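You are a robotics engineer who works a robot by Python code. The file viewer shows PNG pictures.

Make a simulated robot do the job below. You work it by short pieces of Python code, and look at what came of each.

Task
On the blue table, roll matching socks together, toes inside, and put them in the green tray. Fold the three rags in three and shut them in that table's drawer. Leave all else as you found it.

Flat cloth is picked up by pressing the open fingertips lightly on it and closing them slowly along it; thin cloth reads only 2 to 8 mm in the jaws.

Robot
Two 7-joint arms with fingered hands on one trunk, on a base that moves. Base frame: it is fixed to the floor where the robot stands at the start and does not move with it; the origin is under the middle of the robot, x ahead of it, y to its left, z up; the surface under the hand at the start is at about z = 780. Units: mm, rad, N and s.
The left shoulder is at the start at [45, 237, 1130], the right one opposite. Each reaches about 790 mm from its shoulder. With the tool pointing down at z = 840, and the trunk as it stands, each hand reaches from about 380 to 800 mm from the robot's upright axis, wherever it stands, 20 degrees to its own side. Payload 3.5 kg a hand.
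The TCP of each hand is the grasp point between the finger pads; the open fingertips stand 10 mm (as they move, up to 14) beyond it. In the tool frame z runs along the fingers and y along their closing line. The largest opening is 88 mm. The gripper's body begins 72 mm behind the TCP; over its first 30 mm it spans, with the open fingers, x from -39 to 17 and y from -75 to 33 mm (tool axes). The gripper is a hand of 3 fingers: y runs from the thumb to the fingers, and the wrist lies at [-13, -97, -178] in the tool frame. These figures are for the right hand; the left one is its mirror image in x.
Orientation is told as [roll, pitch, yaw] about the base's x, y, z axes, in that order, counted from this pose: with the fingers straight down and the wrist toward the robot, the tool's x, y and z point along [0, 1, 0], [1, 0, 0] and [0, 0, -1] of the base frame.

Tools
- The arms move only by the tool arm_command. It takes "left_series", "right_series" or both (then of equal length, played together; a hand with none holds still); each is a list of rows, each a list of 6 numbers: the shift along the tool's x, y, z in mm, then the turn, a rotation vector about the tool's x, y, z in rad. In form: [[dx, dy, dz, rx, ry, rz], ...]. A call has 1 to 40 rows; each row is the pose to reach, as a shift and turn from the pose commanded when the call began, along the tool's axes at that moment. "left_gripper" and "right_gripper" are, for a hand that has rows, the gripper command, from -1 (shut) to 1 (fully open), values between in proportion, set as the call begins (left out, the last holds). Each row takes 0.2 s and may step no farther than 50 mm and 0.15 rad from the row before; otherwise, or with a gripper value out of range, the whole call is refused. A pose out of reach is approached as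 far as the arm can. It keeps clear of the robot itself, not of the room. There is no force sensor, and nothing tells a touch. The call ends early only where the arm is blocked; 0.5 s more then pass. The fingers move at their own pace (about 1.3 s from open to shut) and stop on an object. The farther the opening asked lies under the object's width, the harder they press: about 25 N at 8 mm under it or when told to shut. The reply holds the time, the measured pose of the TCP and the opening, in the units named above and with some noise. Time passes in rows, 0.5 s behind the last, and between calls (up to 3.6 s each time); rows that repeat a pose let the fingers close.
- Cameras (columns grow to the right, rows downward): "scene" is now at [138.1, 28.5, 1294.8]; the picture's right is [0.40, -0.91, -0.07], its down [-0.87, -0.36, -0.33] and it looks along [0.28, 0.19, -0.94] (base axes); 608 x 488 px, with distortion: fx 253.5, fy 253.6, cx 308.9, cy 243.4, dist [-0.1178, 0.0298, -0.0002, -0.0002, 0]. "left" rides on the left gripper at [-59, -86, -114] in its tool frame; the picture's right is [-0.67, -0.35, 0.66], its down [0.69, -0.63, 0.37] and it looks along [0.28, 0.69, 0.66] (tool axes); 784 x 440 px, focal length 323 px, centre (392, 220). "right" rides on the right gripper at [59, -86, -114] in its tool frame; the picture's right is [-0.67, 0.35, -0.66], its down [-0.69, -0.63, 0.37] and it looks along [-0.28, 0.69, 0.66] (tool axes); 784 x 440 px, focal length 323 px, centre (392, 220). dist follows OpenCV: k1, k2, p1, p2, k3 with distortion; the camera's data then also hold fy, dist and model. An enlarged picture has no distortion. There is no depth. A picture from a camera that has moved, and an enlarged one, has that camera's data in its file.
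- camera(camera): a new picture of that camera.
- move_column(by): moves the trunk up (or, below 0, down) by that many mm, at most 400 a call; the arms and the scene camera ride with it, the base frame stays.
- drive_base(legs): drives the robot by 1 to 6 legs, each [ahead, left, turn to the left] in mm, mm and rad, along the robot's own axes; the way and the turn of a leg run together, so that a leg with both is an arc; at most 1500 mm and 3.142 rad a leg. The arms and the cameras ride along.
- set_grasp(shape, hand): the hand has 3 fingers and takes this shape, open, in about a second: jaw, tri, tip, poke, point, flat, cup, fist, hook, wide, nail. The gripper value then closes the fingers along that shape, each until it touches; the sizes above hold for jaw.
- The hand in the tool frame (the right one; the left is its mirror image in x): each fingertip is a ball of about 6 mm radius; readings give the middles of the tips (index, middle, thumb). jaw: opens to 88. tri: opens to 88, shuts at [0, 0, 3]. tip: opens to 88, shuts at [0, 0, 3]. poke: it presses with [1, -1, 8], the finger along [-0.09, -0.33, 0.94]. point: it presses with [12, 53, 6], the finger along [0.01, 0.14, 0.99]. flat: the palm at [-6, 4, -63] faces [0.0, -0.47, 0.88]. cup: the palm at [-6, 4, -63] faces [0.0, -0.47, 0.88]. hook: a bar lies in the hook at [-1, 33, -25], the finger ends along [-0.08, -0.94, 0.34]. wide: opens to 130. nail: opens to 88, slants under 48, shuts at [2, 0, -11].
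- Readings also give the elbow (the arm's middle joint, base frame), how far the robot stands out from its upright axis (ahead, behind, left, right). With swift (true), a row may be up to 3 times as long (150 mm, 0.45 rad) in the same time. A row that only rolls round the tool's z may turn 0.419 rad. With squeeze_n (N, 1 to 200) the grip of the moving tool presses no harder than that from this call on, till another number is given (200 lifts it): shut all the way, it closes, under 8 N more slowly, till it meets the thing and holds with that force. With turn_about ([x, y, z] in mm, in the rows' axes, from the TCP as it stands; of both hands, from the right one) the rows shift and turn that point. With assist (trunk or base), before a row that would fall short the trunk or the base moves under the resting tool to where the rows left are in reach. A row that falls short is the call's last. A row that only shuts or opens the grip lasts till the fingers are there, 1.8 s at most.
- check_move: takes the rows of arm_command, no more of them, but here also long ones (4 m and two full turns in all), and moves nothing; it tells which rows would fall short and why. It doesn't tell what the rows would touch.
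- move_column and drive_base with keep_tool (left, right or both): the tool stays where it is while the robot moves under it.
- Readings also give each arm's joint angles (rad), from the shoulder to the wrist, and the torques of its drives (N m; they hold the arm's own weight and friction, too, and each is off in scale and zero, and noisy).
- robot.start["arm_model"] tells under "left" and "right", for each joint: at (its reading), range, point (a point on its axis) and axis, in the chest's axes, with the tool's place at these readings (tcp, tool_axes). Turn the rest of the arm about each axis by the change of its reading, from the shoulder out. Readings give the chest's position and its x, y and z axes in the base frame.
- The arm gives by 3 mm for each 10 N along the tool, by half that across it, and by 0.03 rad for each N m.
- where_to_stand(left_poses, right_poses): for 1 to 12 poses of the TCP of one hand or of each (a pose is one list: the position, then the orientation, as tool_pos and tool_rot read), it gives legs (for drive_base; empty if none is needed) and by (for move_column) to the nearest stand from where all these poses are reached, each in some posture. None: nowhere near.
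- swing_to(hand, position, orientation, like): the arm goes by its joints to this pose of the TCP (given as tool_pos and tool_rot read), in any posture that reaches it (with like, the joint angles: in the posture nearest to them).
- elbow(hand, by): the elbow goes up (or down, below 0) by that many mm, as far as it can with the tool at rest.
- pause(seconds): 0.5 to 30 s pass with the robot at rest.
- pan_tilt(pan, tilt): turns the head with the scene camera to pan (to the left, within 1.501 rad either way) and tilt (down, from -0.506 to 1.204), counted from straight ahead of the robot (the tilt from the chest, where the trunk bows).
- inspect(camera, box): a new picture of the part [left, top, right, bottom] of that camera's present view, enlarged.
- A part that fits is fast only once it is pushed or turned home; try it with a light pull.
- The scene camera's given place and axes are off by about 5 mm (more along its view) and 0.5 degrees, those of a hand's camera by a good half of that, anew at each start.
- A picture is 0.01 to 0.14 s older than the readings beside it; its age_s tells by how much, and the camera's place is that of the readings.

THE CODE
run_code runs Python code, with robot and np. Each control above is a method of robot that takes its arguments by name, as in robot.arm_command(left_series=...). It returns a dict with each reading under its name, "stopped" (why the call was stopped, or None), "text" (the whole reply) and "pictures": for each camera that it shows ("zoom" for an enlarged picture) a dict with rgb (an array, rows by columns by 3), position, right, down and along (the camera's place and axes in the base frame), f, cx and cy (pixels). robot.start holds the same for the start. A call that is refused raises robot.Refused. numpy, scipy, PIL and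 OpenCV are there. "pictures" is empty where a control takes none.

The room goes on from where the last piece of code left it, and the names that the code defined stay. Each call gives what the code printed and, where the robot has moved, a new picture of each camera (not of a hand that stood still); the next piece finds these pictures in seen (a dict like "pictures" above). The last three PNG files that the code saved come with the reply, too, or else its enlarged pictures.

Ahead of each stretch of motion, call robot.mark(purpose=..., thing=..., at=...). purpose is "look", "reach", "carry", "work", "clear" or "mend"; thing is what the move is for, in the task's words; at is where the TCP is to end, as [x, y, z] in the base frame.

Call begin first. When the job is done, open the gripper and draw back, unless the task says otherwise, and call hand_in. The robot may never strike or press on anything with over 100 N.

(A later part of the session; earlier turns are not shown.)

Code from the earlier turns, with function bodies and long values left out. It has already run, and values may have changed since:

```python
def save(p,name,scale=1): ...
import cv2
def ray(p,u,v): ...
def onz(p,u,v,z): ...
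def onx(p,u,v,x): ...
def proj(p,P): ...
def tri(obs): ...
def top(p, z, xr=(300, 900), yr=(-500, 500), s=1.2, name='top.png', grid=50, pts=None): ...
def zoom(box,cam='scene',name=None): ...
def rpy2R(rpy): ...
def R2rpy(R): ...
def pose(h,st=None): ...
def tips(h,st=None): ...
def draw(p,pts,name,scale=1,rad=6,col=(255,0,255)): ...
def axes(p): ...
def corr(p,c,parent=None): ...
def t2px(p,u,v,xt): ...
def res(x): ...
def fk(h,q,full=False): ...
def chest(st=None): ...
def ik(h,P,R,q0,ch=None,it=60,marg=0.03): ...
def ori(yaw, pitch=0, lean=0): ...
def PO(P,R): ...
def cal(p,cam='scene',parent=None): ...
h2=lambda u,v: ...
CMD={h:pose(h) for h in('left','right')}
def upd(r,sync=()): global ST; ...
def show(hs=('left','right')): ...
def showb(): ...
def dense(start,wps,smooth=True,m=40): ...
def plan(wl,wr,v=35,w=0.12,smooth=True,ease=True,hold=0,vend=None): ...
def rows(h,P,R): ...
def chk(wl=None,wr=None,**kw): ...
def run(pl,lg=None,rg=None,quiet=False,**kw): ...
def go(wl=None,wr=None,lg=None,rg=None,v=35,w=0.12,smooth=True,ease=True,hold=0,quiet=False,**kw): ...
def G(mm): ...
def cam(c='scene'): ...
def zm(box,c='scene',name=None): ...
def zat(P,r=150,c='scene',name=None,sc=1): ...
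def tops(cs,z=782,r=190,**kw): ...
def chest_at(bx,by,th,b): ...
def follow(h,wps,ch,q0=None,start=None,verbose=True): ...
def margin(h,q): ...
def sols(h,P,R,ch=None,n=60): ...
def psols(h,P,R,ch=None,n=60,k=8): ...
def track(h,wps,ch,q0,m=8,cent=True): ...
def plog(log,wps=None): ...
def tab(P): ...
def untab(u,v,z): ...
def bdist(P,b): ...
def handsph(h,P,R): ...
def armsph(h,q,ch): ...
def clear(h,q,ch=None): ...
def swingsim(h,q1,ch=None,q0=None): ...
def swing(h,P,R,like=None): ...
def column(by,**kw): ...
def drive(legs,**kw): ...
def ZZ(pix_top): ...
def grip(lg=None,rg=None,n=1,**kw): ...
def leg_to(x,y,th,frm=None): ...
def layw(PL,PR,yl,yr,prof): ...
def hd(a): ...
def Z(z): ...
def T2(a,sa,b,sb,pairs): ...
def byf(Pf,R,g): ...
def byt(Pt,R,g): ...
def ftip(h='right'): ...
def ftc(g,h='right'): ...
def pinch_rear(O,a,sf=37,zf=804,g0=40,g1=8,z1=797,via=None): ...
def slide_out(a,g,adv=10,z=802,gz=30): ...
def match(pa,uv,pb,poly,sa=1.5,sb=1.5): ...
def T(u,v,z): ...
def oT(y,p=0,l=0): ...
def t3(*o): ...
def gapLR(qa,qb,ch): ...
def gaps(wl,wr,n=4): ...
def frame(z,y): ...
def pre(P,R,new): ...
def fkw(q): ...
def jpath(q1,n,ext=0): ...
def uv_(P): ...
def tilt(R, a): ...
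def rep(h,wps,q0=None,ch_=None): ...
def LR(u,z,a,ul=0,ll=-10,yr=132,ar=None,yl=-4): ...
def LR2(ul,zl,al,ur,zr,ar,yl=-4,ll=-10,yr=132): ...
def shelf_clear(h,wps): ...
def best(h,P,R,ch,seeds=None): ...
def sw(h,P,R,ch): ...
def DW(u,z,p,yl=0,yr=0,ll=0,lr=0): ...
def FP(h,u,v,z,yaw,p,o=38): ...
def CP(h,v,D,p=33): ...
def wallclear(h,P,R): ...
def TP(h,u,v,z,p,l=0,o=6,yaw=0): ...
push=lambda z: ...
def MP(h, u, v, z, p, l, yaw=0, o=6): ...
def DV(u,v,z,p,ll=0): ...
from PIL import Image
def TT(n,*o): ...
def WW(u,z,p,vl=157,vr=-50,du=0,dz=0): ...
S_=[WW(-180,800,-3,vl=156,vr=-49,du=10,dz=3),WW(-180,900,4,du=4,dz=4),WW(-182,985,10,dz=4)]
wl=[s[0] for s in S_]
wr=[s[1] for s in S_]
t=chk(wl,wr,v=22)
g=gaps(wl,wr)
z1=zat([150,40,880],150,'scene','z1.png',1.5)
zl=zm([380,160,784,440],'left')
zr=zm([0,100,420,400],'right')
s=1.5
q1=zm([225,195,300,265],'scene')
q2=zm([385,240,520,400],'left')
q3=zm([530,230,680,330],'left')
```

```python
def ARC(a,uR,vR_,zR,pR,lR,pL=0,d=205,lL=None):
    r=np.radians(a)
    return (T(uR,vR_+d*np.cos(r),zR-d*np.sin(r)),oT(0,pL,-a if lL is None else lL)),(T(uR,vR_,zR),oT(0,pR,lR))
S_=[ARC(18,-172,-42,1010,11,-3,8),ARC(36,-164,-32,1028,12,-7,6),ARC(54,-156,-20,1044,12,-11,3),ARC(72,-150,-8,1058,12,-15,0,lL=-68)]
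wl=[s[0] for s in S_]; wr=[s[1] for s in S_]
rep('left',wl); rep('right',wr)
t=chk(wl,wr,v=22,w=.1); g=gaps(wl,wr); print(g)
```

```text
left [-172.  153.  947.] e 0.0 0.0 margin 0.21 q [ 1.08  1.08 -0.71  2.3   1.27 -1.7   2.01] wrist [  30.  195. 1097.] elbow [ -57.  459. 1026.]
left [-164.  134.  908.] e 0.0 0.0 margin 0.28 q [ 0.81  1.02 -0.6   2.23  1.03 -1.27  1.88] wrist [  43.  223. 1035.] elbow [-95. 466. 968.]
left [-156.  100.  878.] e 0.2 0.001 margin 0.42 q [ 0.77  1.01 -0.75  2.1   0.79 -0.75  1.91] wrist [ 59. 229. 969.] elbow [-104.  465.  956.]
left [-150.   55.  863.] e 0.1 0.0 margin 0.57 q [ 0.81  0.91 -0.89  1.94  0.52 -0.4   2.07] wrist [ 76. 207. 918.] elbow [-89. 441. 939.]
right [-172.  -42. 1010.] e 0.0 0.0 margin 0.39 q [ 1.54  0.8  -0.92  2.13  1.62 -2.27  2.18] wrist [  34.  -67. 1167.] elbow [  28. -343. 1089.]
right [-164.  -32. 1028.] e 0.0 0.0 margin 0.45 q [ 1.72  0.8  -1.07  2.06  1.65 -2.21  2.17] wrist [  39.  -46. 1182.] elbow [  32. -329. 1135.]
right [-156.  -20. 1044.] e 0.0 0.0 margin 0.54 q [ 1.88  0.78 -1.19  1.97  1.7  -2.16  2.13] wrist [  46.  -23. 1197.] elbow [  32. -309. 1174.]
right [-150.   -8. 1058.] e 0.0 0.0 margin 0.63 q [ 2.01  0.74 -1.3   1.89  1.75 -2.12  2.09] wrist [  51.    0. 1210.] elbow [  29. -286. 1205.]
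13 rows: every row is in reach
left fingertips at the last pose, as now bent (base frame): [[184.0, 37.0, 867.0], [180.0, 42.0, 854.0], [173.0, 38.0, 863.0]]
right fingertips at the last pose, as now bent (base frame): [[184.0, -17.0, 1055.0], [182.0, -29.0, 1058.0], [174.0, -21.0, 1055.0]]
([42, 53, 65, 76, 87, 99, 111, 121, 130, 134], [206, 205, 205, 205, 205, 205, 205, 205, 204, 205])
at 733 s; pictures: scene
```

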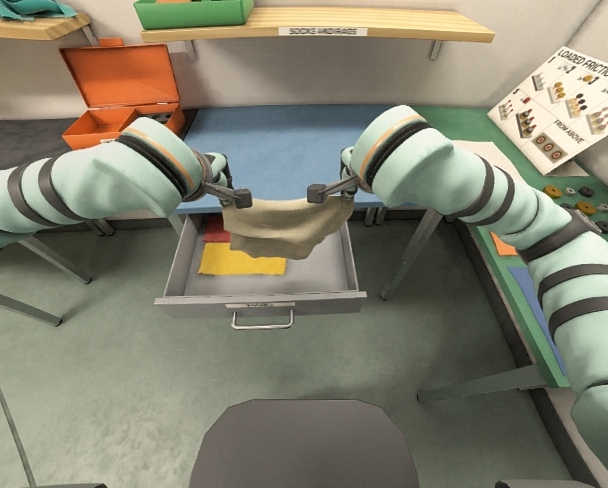

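```python
robot.mark(purpose='mend',thing='white rag',at=[float(x) for x in wl[-1][0]])
go(wl,wr,v=22,w=.1)
z1=zat([180,20,860],170,'scene','z1.png',1.5)
pl=cam('left'); save(pl,'l.png',1.5)
```

```text
left [180.4  42.8 863.3] rpy [-68.  -0.   3.] err [-0.2  0.6  0.3] [-0.    -0.003 -0.   ] gap 0.0 elbow [-126.0, 411.0, 879.0] q [ 0.61  0.71 -0.59  1.94  0.9  -0.6   1.56]
right [ 182.8  -20.2 1058.8] rpy [-15. -12.   6.] err [-0.7  0.9  0.8] [ 0.    -0.001  0.001] gap 0.0 elbow [43.0, -280.0, 1149.0] q [ 1.8   0.65 -1.04  1.9   1.8  -2.45  2.18]
at 737 s; pictures: scene, right, left, z1.png, l.png
```

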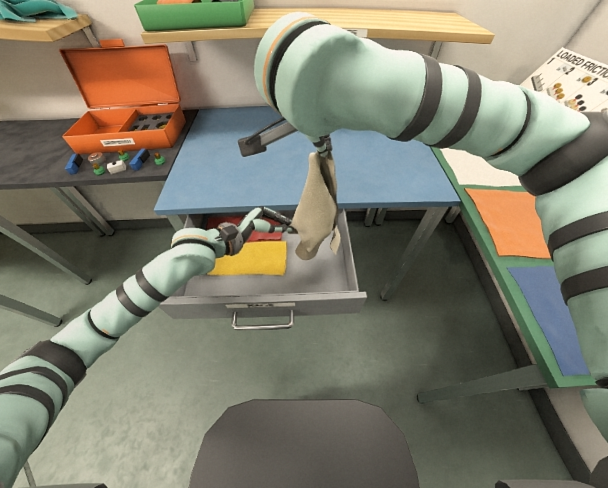

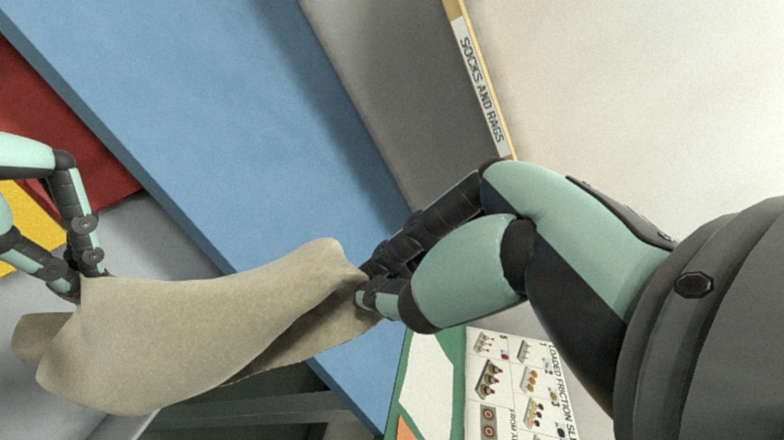

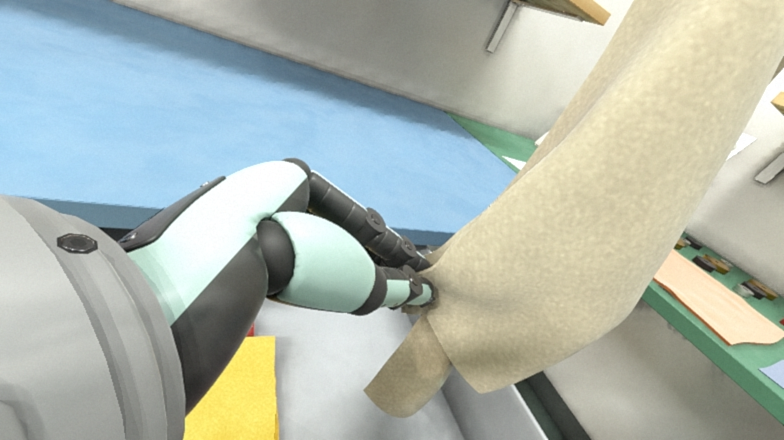

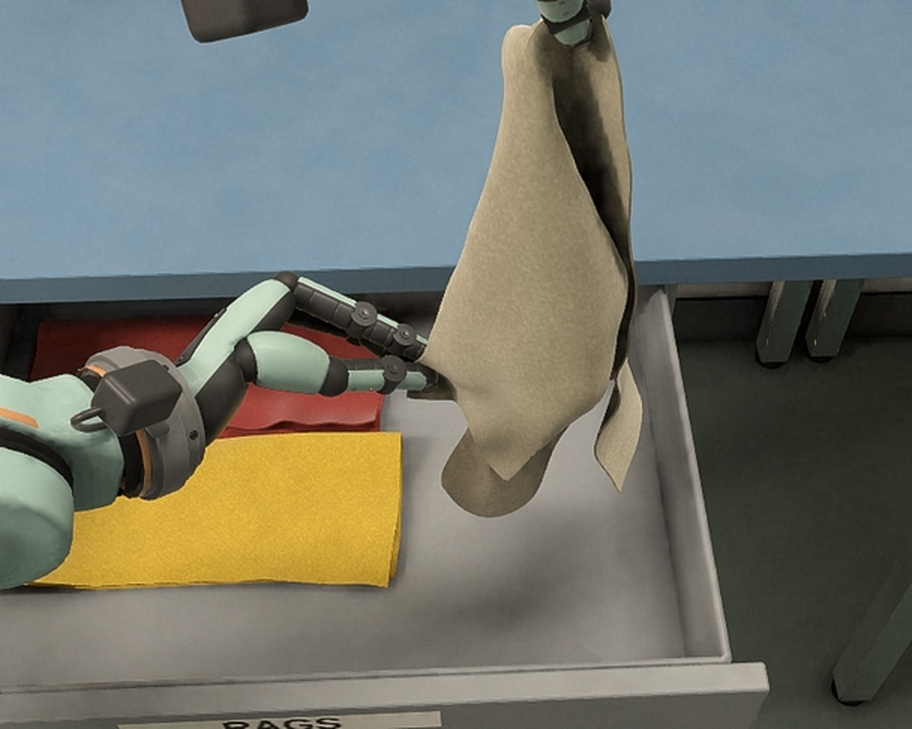

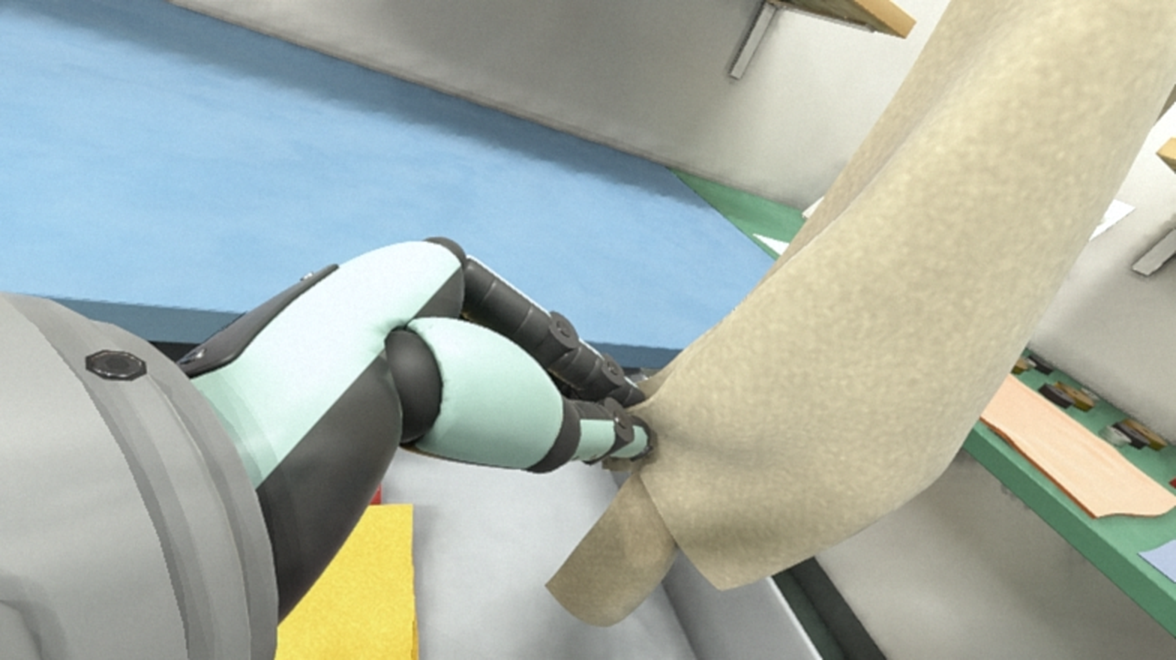

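```python
robot.mark(purpose='mend',thing='white rag',at=[float(x) for x in CMD['left'][0]])
grip(lg=G(56))
z1=zat([180,20,860],170,'scene','z1.png',1.5)
pl=cam('left'); save(pl,'l.png',1.5)
```

```text
left [180.5  42.9 863.3] rpy [-68.  -0.   3.] err [-0.1  0.7  0.3] [ 0.    -0.005 -0.   ] gap 55.8 elbow [-126.0, 412.0, 879.0] q [ 0.61  0.71 -0.59  1.94  0.9  -0.6   1.56]
dt 1.7
at 739 s; pictures: scene, left, z1.png, l.png
```

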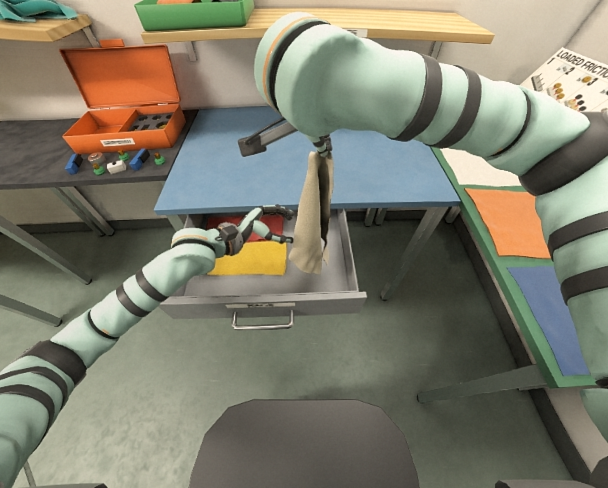

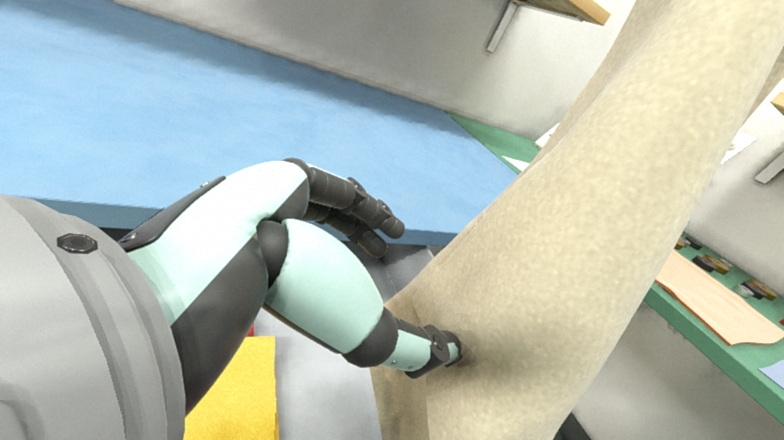

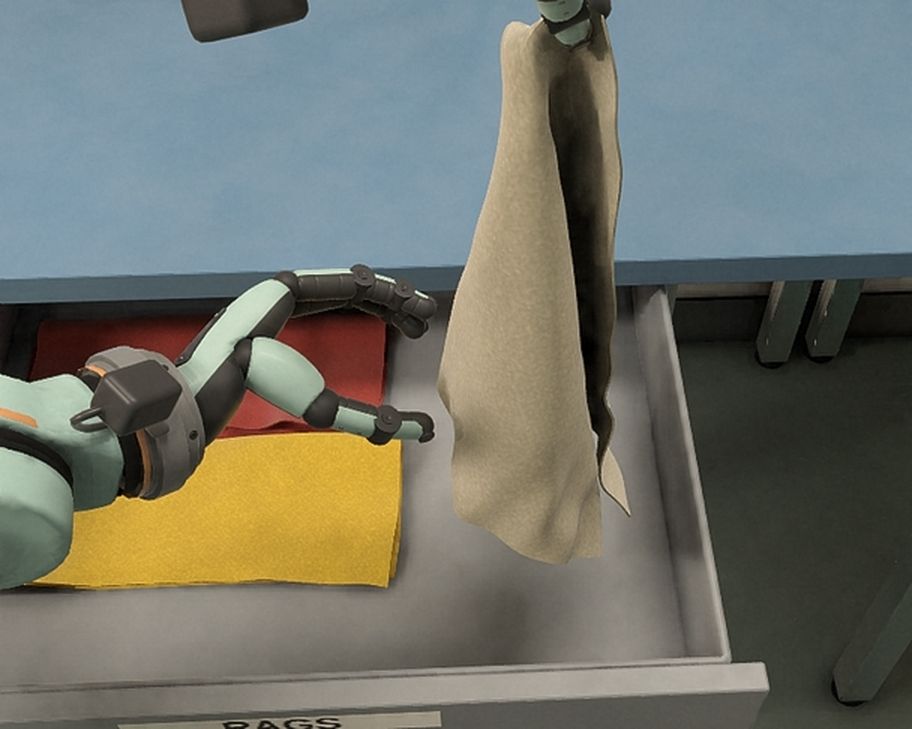

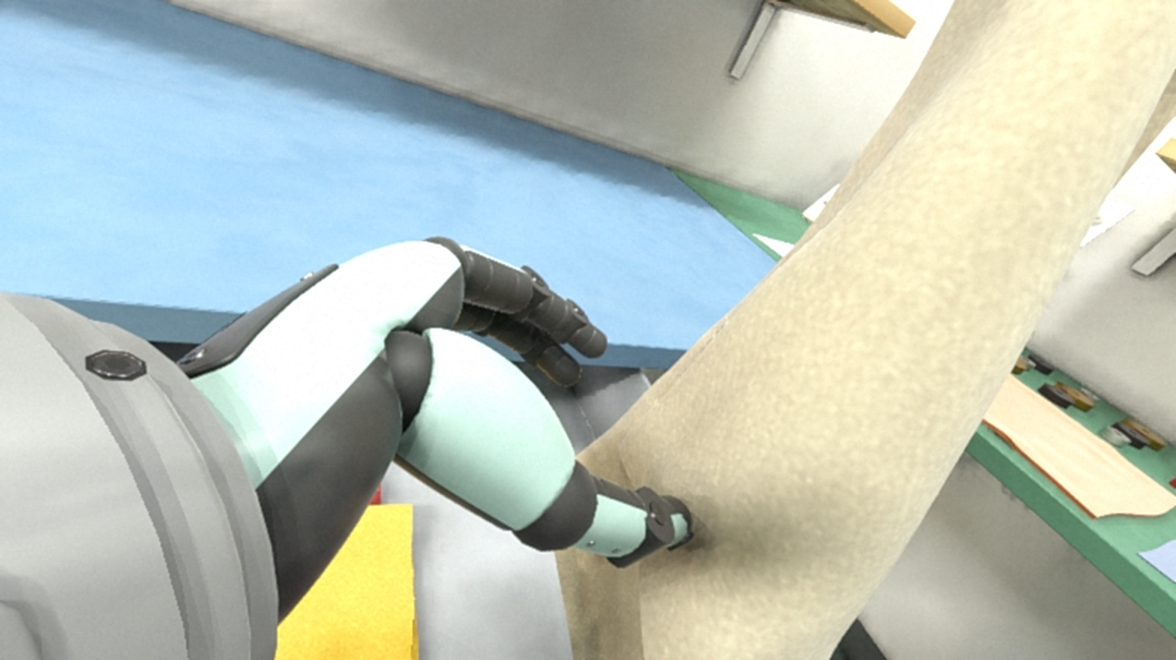

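```python
z1=zat([180,20,860],75,'scene','z1.png',1.5)
zl=zm([310,190,610,440],'left'); save(zl,'zl.png',1.5)
zr=zm([0,150,400,420],'right'); save(zr,'zr.png',1.5)
print([uv_(t_).tolist() for t_ in tips('left')])
```

```text
[[-116.0, 51.0, 867.0], [-117.0, 56.0, 854.0], [-185.0, 54.0, 863.0]]
at 741 s; pictures: z1.png, zl.png, zr.png
```

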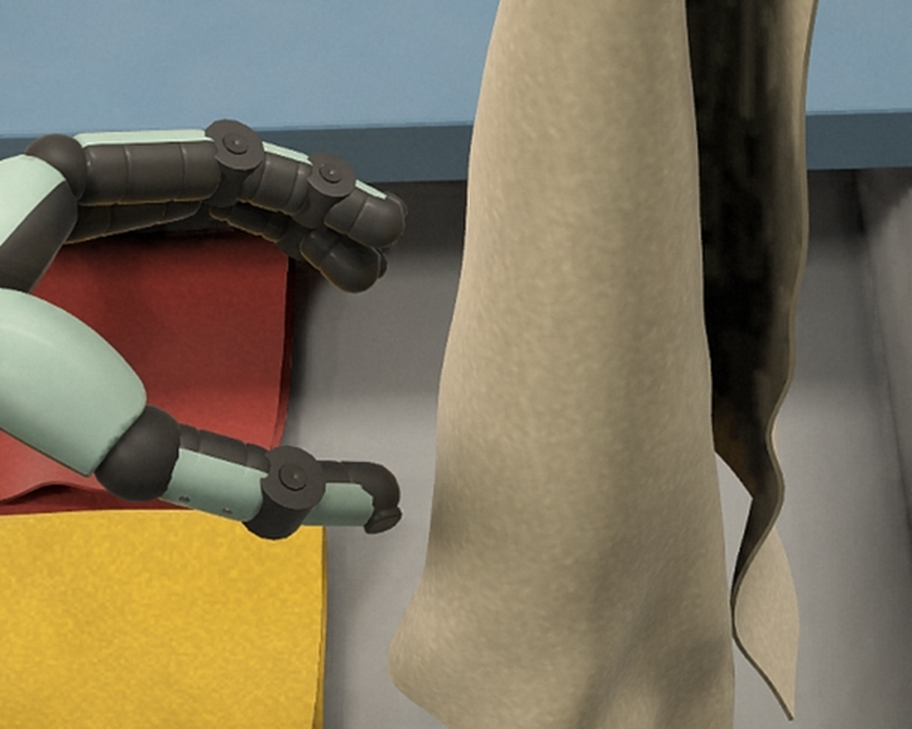

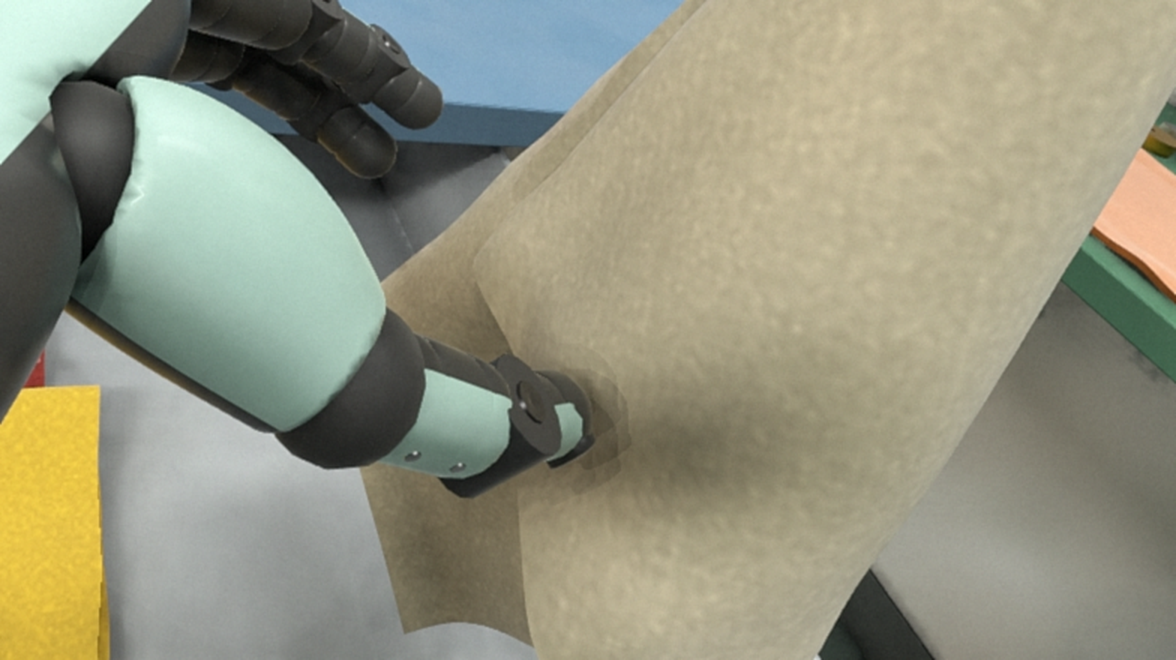

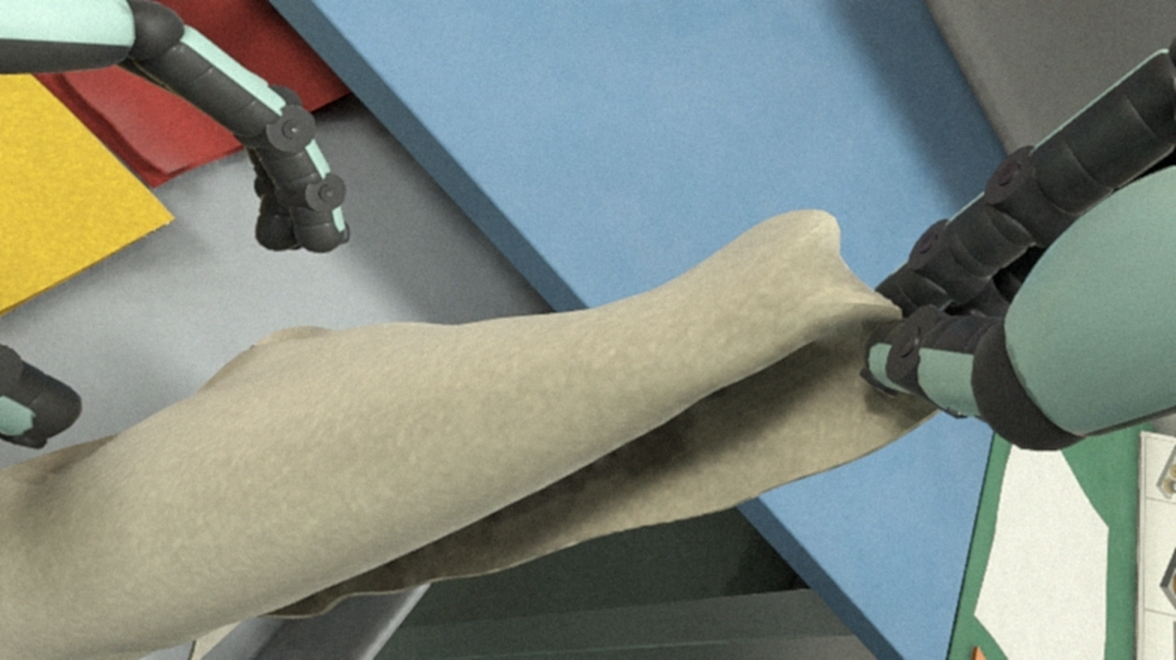

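```python
s=1.5
TT('corner',(zl,478/s,265/s),(zr,250/s,350/s),(z1,441/s,385/s))
for uv in [(478,265),(520,195),(600,115),(700,5),(505,345),(520,500),(533,645)]:
    P,e,q_=match(zl,uv,zr,[(110,440),(205,387),(250,350),(330,328),(460,323),(580,308),(680,275),(790,210)]); 
    P2,e2,q2_=match(zl,uv,z1,[(500,0),(470,150),(462,290),(441,385),(428,560),(390,660),(440,728)])
    print(uv,uv_(P),e,q_,'|',uv_(P2),e2,q2_)
print('behind')
for uv in [(385,290),(440,240),(520,160),(600,80),(360,465),(402,632)]:
    P,e,q_=match(zl,uv,zr,[(0,468),(110,437),(205,387),(250,345),(290,327),(330,328),(460,323),(580,308),(680,275),(790,210)]); print(uv,uv_(P),e,q_)
def enh(p,name,sc=1.5):
    g=np.asarray(p['rgb']).astype(np.float32); g=cv2.GaussianBlur(g,(0,0),1.0)
    lab=cv2.cvtColor(g.astype(np.uint8),cv2.COLOR_RGB2LAB); lab[...,0]=cv2.createCLAHE(4.0,(4,4)).apply(lab[...,0])
    im=Image.fromarray(cv2.cvtColor(lab,cv2.COLOR_LAB2RGB)); im.resize((int(im.width*sc),int(im.height*sc)),Image.LANCZOS).save(name)
q=zm([370,220,500,330],'left'); enh(q,'q1.png')
q2=zm([380,20,784,330],'left'); enh(q2,'q2.png')
q3=zm([20,230,190,340],'right'); enh(q3,'q3.png')
```

```text
corner [-140.   36.  844.] [0.9 2.  2.8]
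(478, 265) [-138.   34.  843.] 0.0 [250. 350.] | [-141.   37.  846.] 0.1 [444. 372.]
(520, 195) [-136.   31.  861.] 0.1 [297. 337.] | [-137.   33.  863.] 0.0 [458. 306.]
(600, 115) [-144.   33.  890.] 0.1 [319. 331.] | [-142.   31.  888.] 0.1 [465. 242.]
(700, 5) [-145.   28.  915.] 0.1 [384. 326.] | [-146.   30.  916.] 0.0 [469. 160.]
(505, 345) [-155.   34.  839.] 0.1 [185. 398.] | [-159.   39.  844.] 0.2 [437. 445.]
(520, 500) [-173.   34.  823.] 5.3 [110. 440.] | [-183.   42.  833.] 0.1 [425. 567.]
(533, 645) [-184.   36.  818.] 16.6 [110. 440.] | [-204.   49.  830.] 0.1 [390. 660.]
behind
(385, 290) [-108.   26.  797.] 0.0 [284. 329.]
(440, 240) [-119.   29.  830.] 0.0 [297. 327.]
(520, 160) [-123.   23.  859.] 0.0 [352. 327.]
(600, 80) [-128.   21.  887.] 0.1 [393. 326.]
(360, 465) [-131.   23.  749.] 0.1 [166. 408.]
(402, 632) [-177.   41.  775.] 3.5 [  0. 468.]
at 741 s; pictures: q1.png, q2.png, q3.png
```

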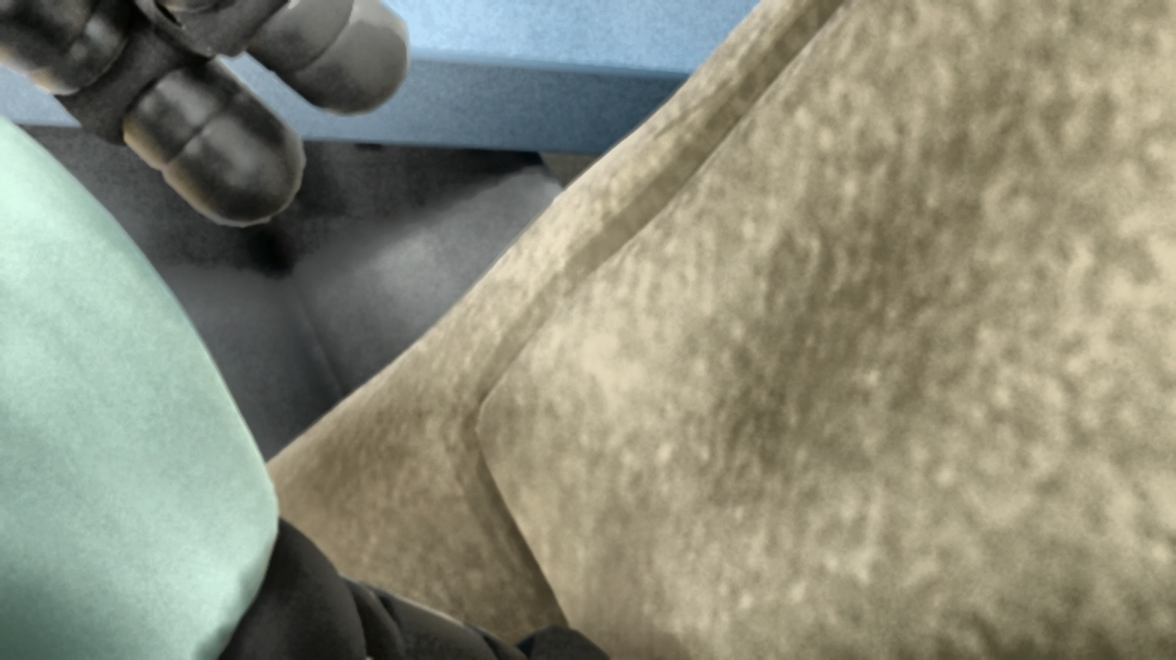

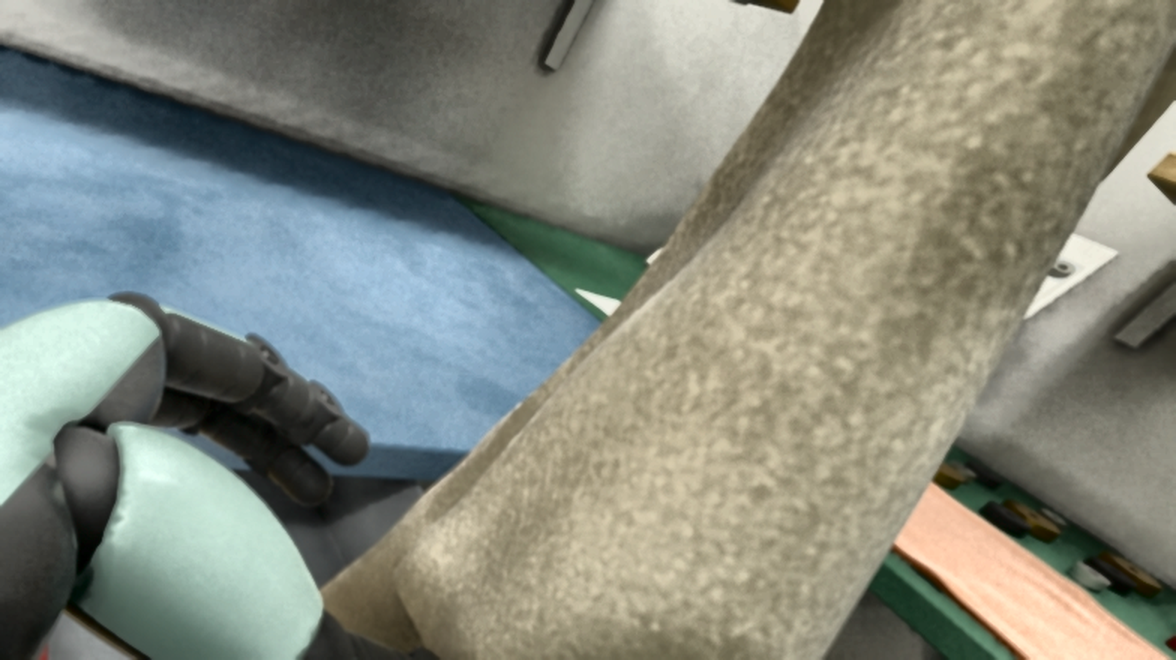

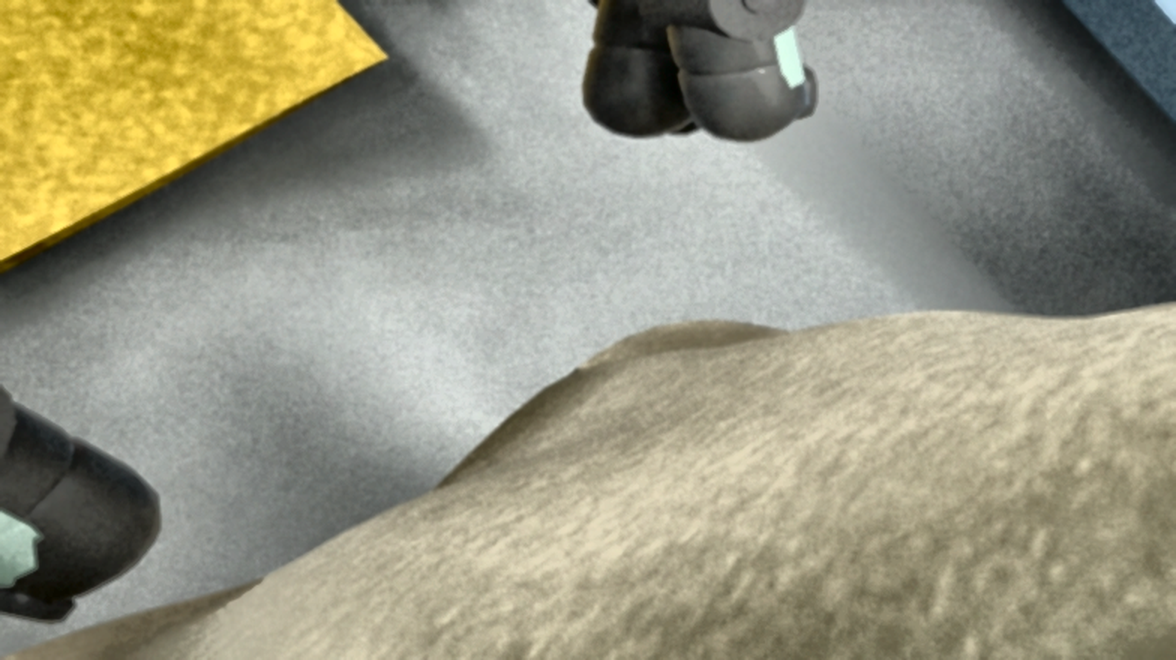

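```python
wr=[(T(-150,-8,1058),oT(y,12,-15)) for y in (38,75)]
wl=[(T(-150,64,859),oT(0,0,-68)),(T(-153,74,855),oT(0,0,-68))]
rep('right',wr)
t=chk(wl,wr,v=22,w=.13); g=gaps(wl,wr); print(g)
if 'short' not in t and min(g[0])>5:
    robot.mark(purpose='mend',thing='white rag',at=[float(x) for x in wl[-1][0]])
    go(wl,wr,v=22,w=.13)
```

```text
right [-150.   -8. 1058.] e 0.0 0.0 margin 0.51 q [ 1.5   0.76 -0.72  2.    1.5  -1.83  1.12] wrist [  66.  -86. 1210.] elbow [  28. -339. 1079.]
right [-150.   -8. 1058.] e 0.0 0.0 margin 0.7 q [ 1.36  0.74 -0.51  1.82  1.86 -1.57  0.18] wrist [ 129. -144. 1210.] elbow [  18. -351. 1044.]
11 rows: every row is in reach
left fingertips at the last pose, as now bent (base frame): [[211.0, 57.0, 858.0], [210.0, 63.0, 846.0], [141.0, 57.0, 854.0]]
right fingertips at the last pose, as now bent (base frame): [[179.0, -18.0, 1055.0], [191.0, -24.0, 1058.0], [181.0, -29.0, 1055.0]]
([140, 151, 163, 169, 171, 173, 176, 178, 180, 181], [206, 207, 209, 210, 212, 213, 215, 217, 218, 219])
left [176.7  60.8 855. ] rpy [-68.  -0.   3.] err [0.  0.1 0. ] [ 0.002 -0.005 -0.   ] gap 55.8 elbow [-134.0, 427.0, 885.0] q [ 0.58  0.77 -0.59  1.95  0.94 -0.53  1.51]
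right [ 182.6  -21.  1059.4] rpy [-15. -12.  81.] err [-0.9  0.1  1.4] [ 0.     0.002 -0.001] gap 0.0 elbow [21.0, -330.0, 1020.0] q [ 1.31  0.64 -0.38  1.83  1.86 -1.75  0.24]
at 744 s; pictures: scene, right, left
```

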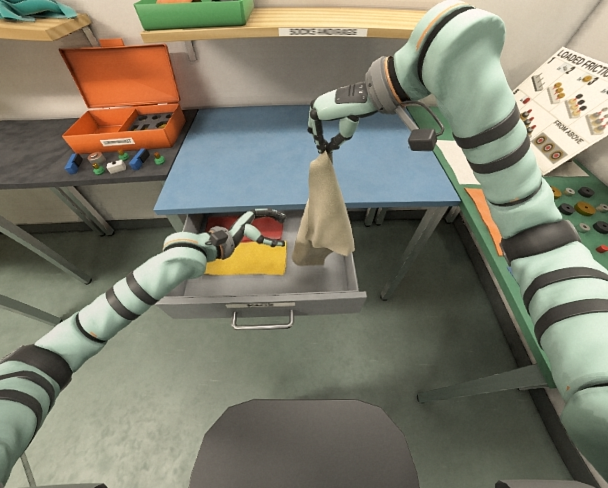

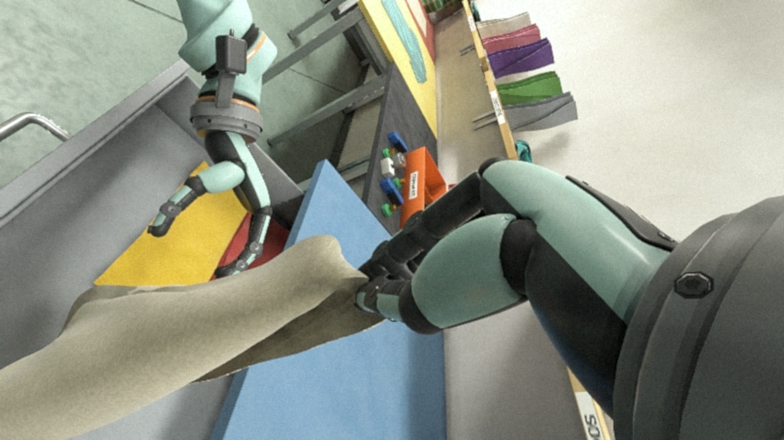

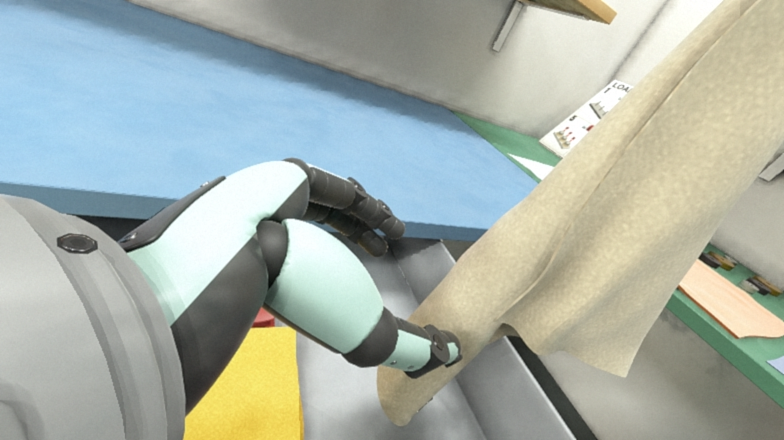

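```python
z1=zat([180,20,850],90,'scene','z1.png',1.5)
zl=zm([310,160,640,440],'left'); save(zl,'zl.png',1.5)
zr=zm([0,150,400,420],'right'); save(zr,'zr.png',1.5)
print([uv_(t_).tolist() for t_ in tips('left')])
```

```text
[[-119.0, 69.0, 859.0], [-120.0, 74.0, 845.0], [-188.0, 72.0, 855.0]]
at 745 s; pictures: z1.png, zl.png, zr.png
```

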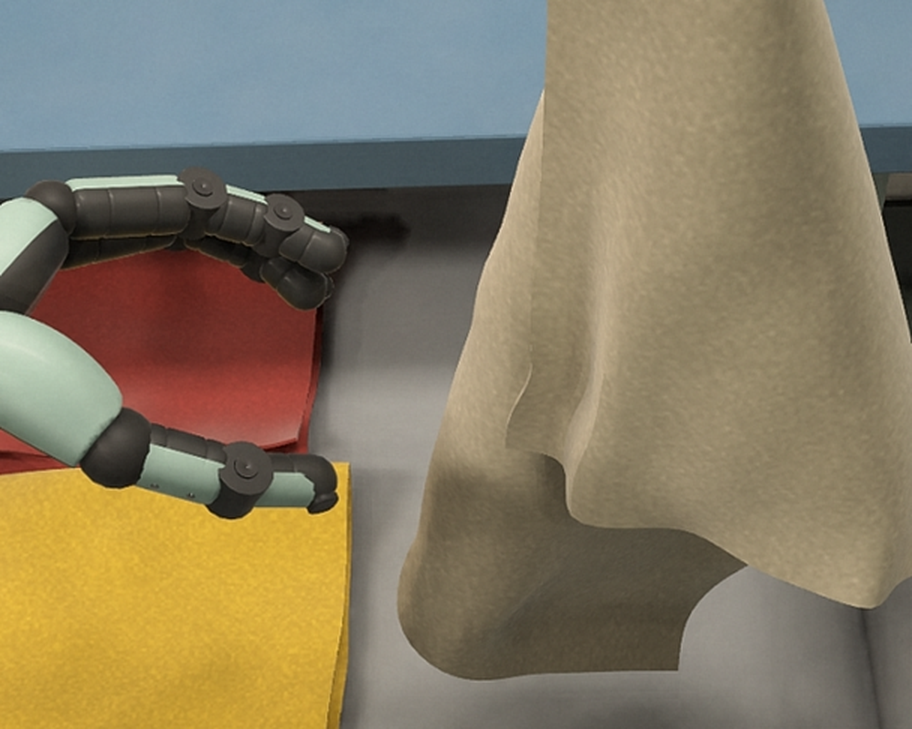

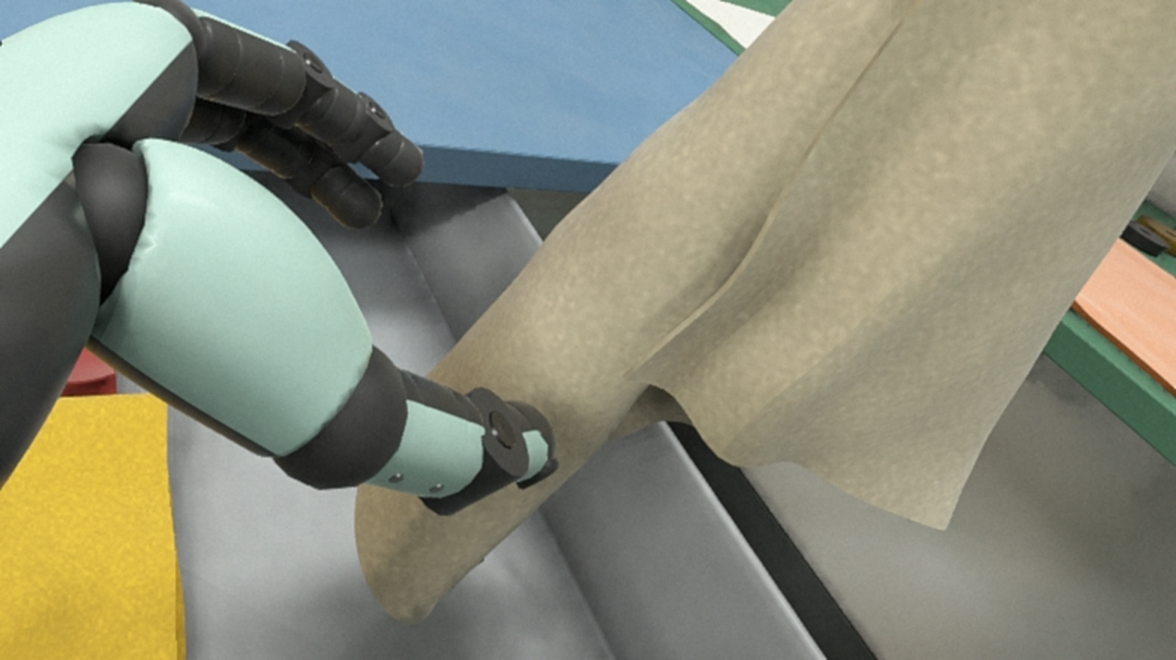

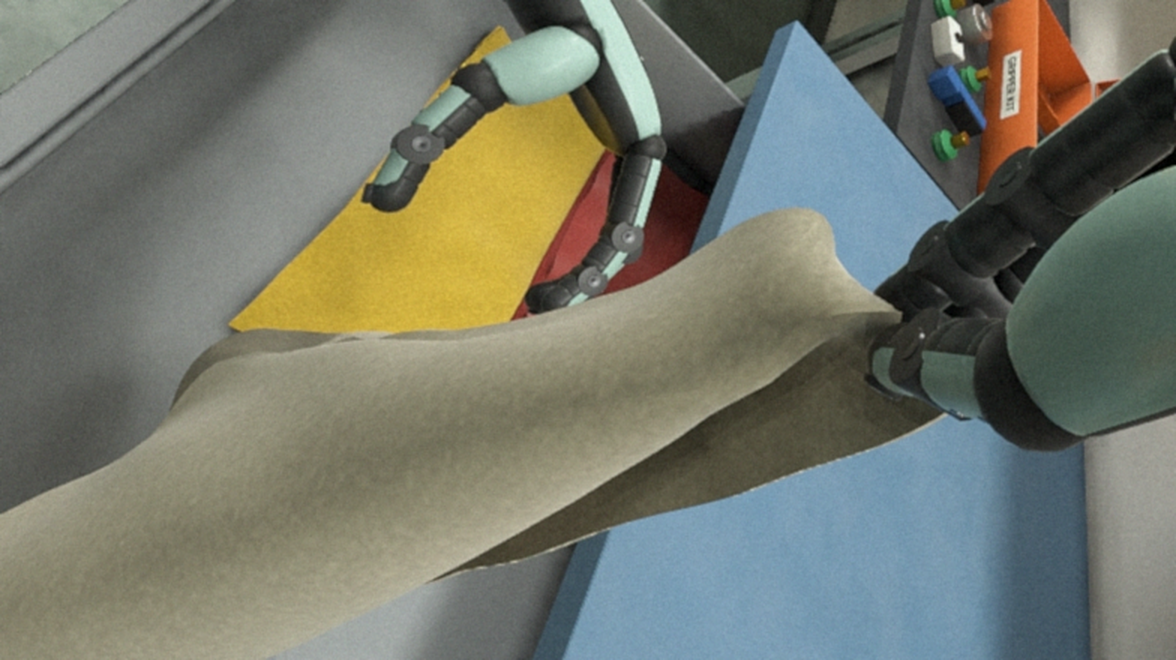

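```python
z1=zat([165,5,845],50,'scene'); enh(z1,'z1.png')
zl=zm([450,240,590,390],'left'); enh(zl,'zl.png')
zr=zm([50,250,200,340],'right'); enh(zr,'zr.png')
```

```text
at 745 s; pictures: z1.png, zl.png, zr.png
```

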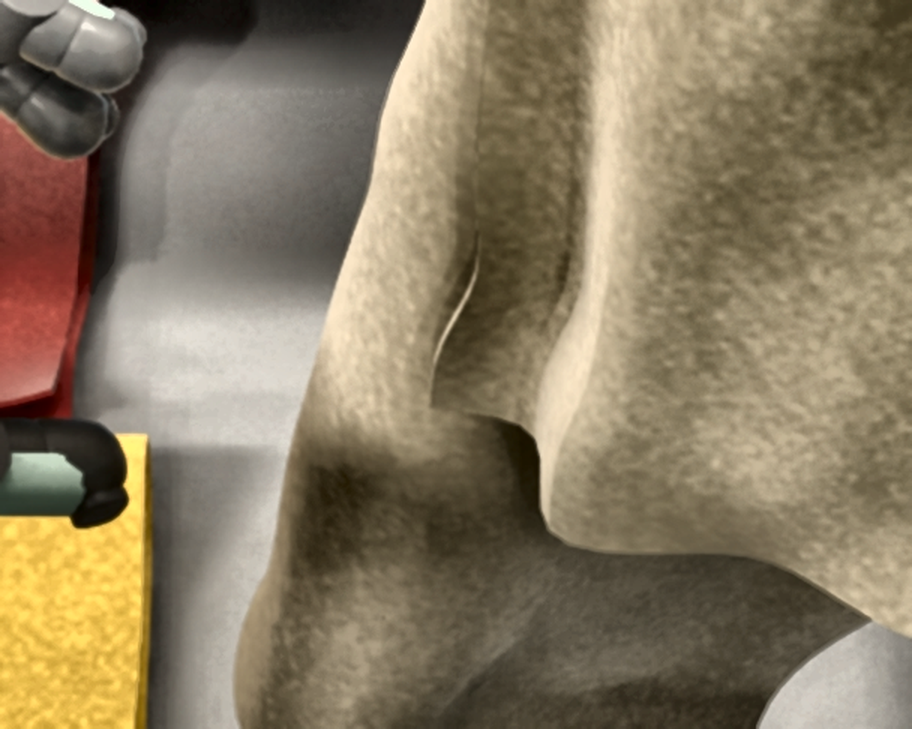

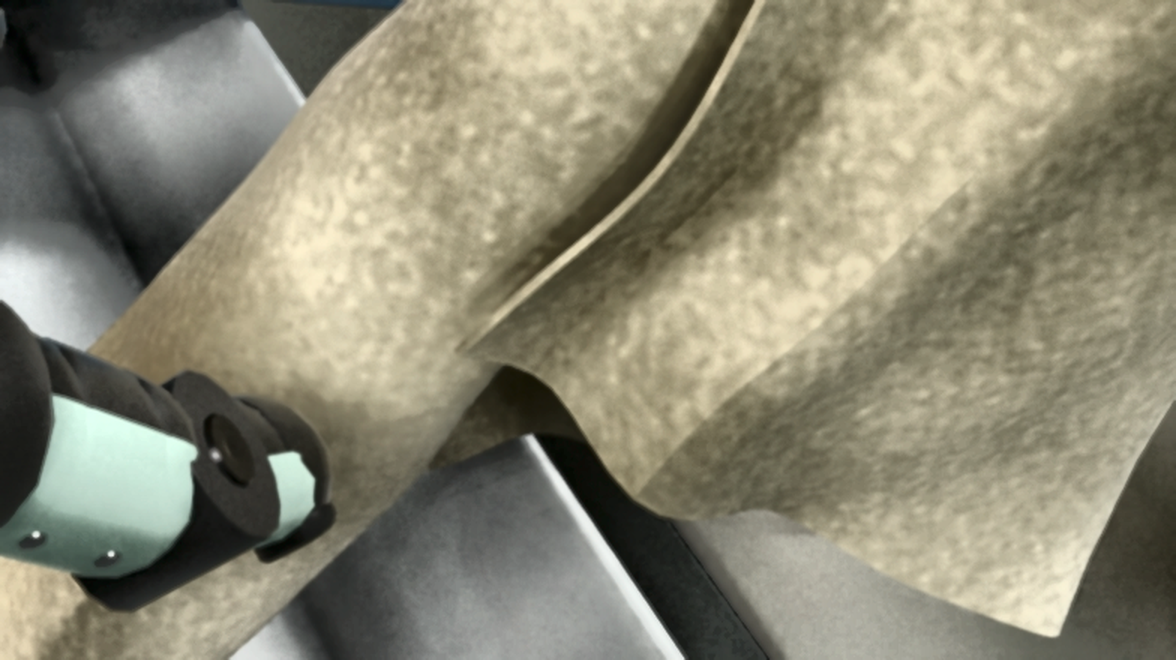

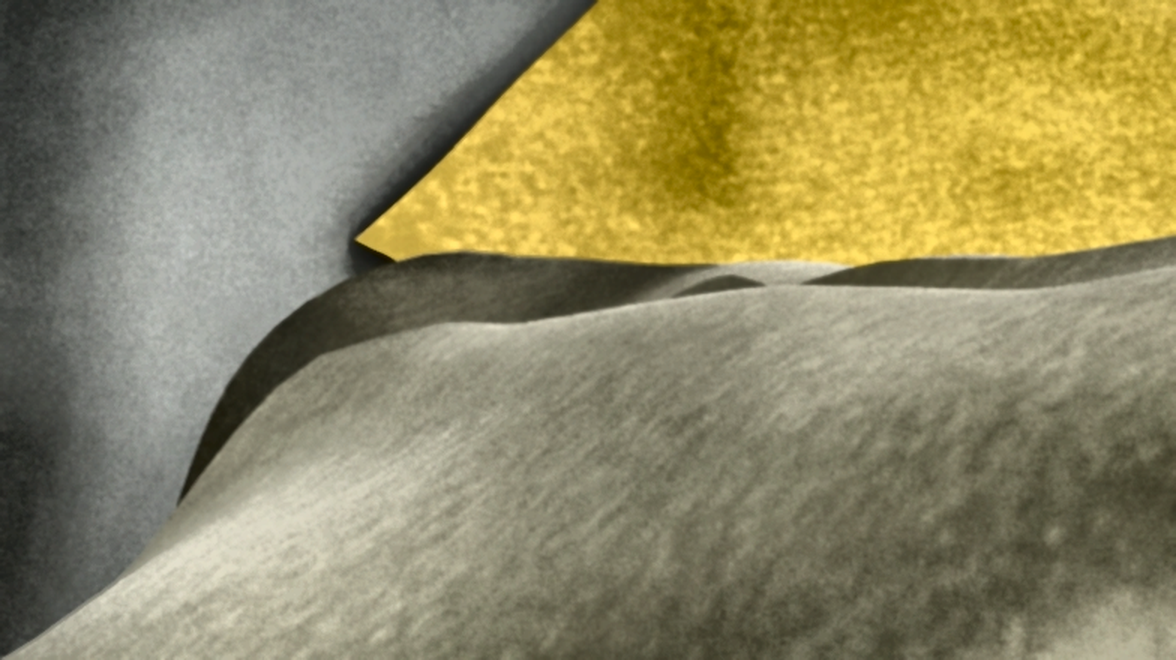

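```python
s=1.5
TT('corner',(zl,460/s,350/s),(z1,432/s,405/s))
TT('corner3',(zl,460/s,350/s),(z1,432/s,405/s),(zr,730/s,275/s))
hem=[(432,405),(436,365),(452,325),(472,280),(479,245),(480,150),(486,0)]
for uv in [(520,300),(580,245),(640,195),(690,130),(725,65),(755,0)]:
    P,e,q_=match(zl,uv,z1,hem); print('hem',uv,uv_(P),e,q_)
ed=[(432,405),(490,415),(525,428),(538,470),(545,520),(575,547),(640,553),(750,555),(800,578),(870,620)]
for uv in [(500,365),(550,390),(590,445),(635,495),(690,520),(770,510),(880,565)]:
    P,e,q_=match(zl,uv,z1,ed); print('edge',uv,uv_(P),e,q_)
sil=[(425,0),(385,105),(370,190),(320,345),(290,460),(272,560),(240,640)]
for uv in [(405,0),(335,70),(250,175),(160,280),(95,350)]:
    P,e,q_=match(zl,uv,z1,sil); print('fold sil',uv,uv_(P),e,q_)
print(uv_(zl['position']),uv_(z1['position']),uv_(zr['position']))
# where the left thumb and finger are seen by the scene camera (check of the camera's offset)
print(proj(z1,tips('left'))*1.5)
```

```text
corner [-170.   23.  843.] [0.7 0.7]
corner3 [-170.   27.  847.] [0.8 3.9 4.3]
hem (520, 300) [-170.   22.  854.] 0.0 [440. 354.]
hem (580, 245) [-170.   20.  863.] 0.0 [459. 309.]
hem (640, 195) [-171.   18.  872.] 0.0 [474. 269.]
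hem (690, 130) [-170.   17.  882.] 0.1 [479. 219.]
hem (725, 65) [-168.   17.  890.] 0.0 [480. 166.]
hem (755, 0) [-165.   17.  897.] 0.1 [481. 114.]
edge (500, 365) [-173.   22.  846.] 0.0 [444. 407.]
edge (550, 390) [-175.   11.  842.] 0.0 [526. 432.]
edge (590, 445) [-182.    9.  841.] 0.0 [539. 479.]
edge (635, 495) [-189.    9.  842.] 0.0 [545. 518.]
edge (690, 520) [-194.    7.  844.] 0.0 [565. 538.]
edge (770, 510) [-199.    9.  855.] 0.0 [548. 523.]
edge (880, 565) [-202.  -30.  838.] 0.0 [839. 601.]
fold sil (405, 0) [-136.   27.  870.] 0.1 [393.  83.]
fold sil (335, 70) [-135.   30.  857.] 0.0 [378. 143.]
fold sil (250, 175) [-136.   33.  838.] 0.2 [356. 233.]
fold sil (160, 280) [-137.   38.  817.] 0.0 [325. 329.]
fold sil (95, 350) [-137.   41.  801.] 0.1 [308. 393.]
[-237.  159.  952.] [-501.   32. 1289.] [-255.  -90. 1136.]
[[ 94.858  55.693]
 [ 66.899 121.143]
 [ 63.391 471.662]]
at 745 s; pictures: none, as the robot has not moved
```

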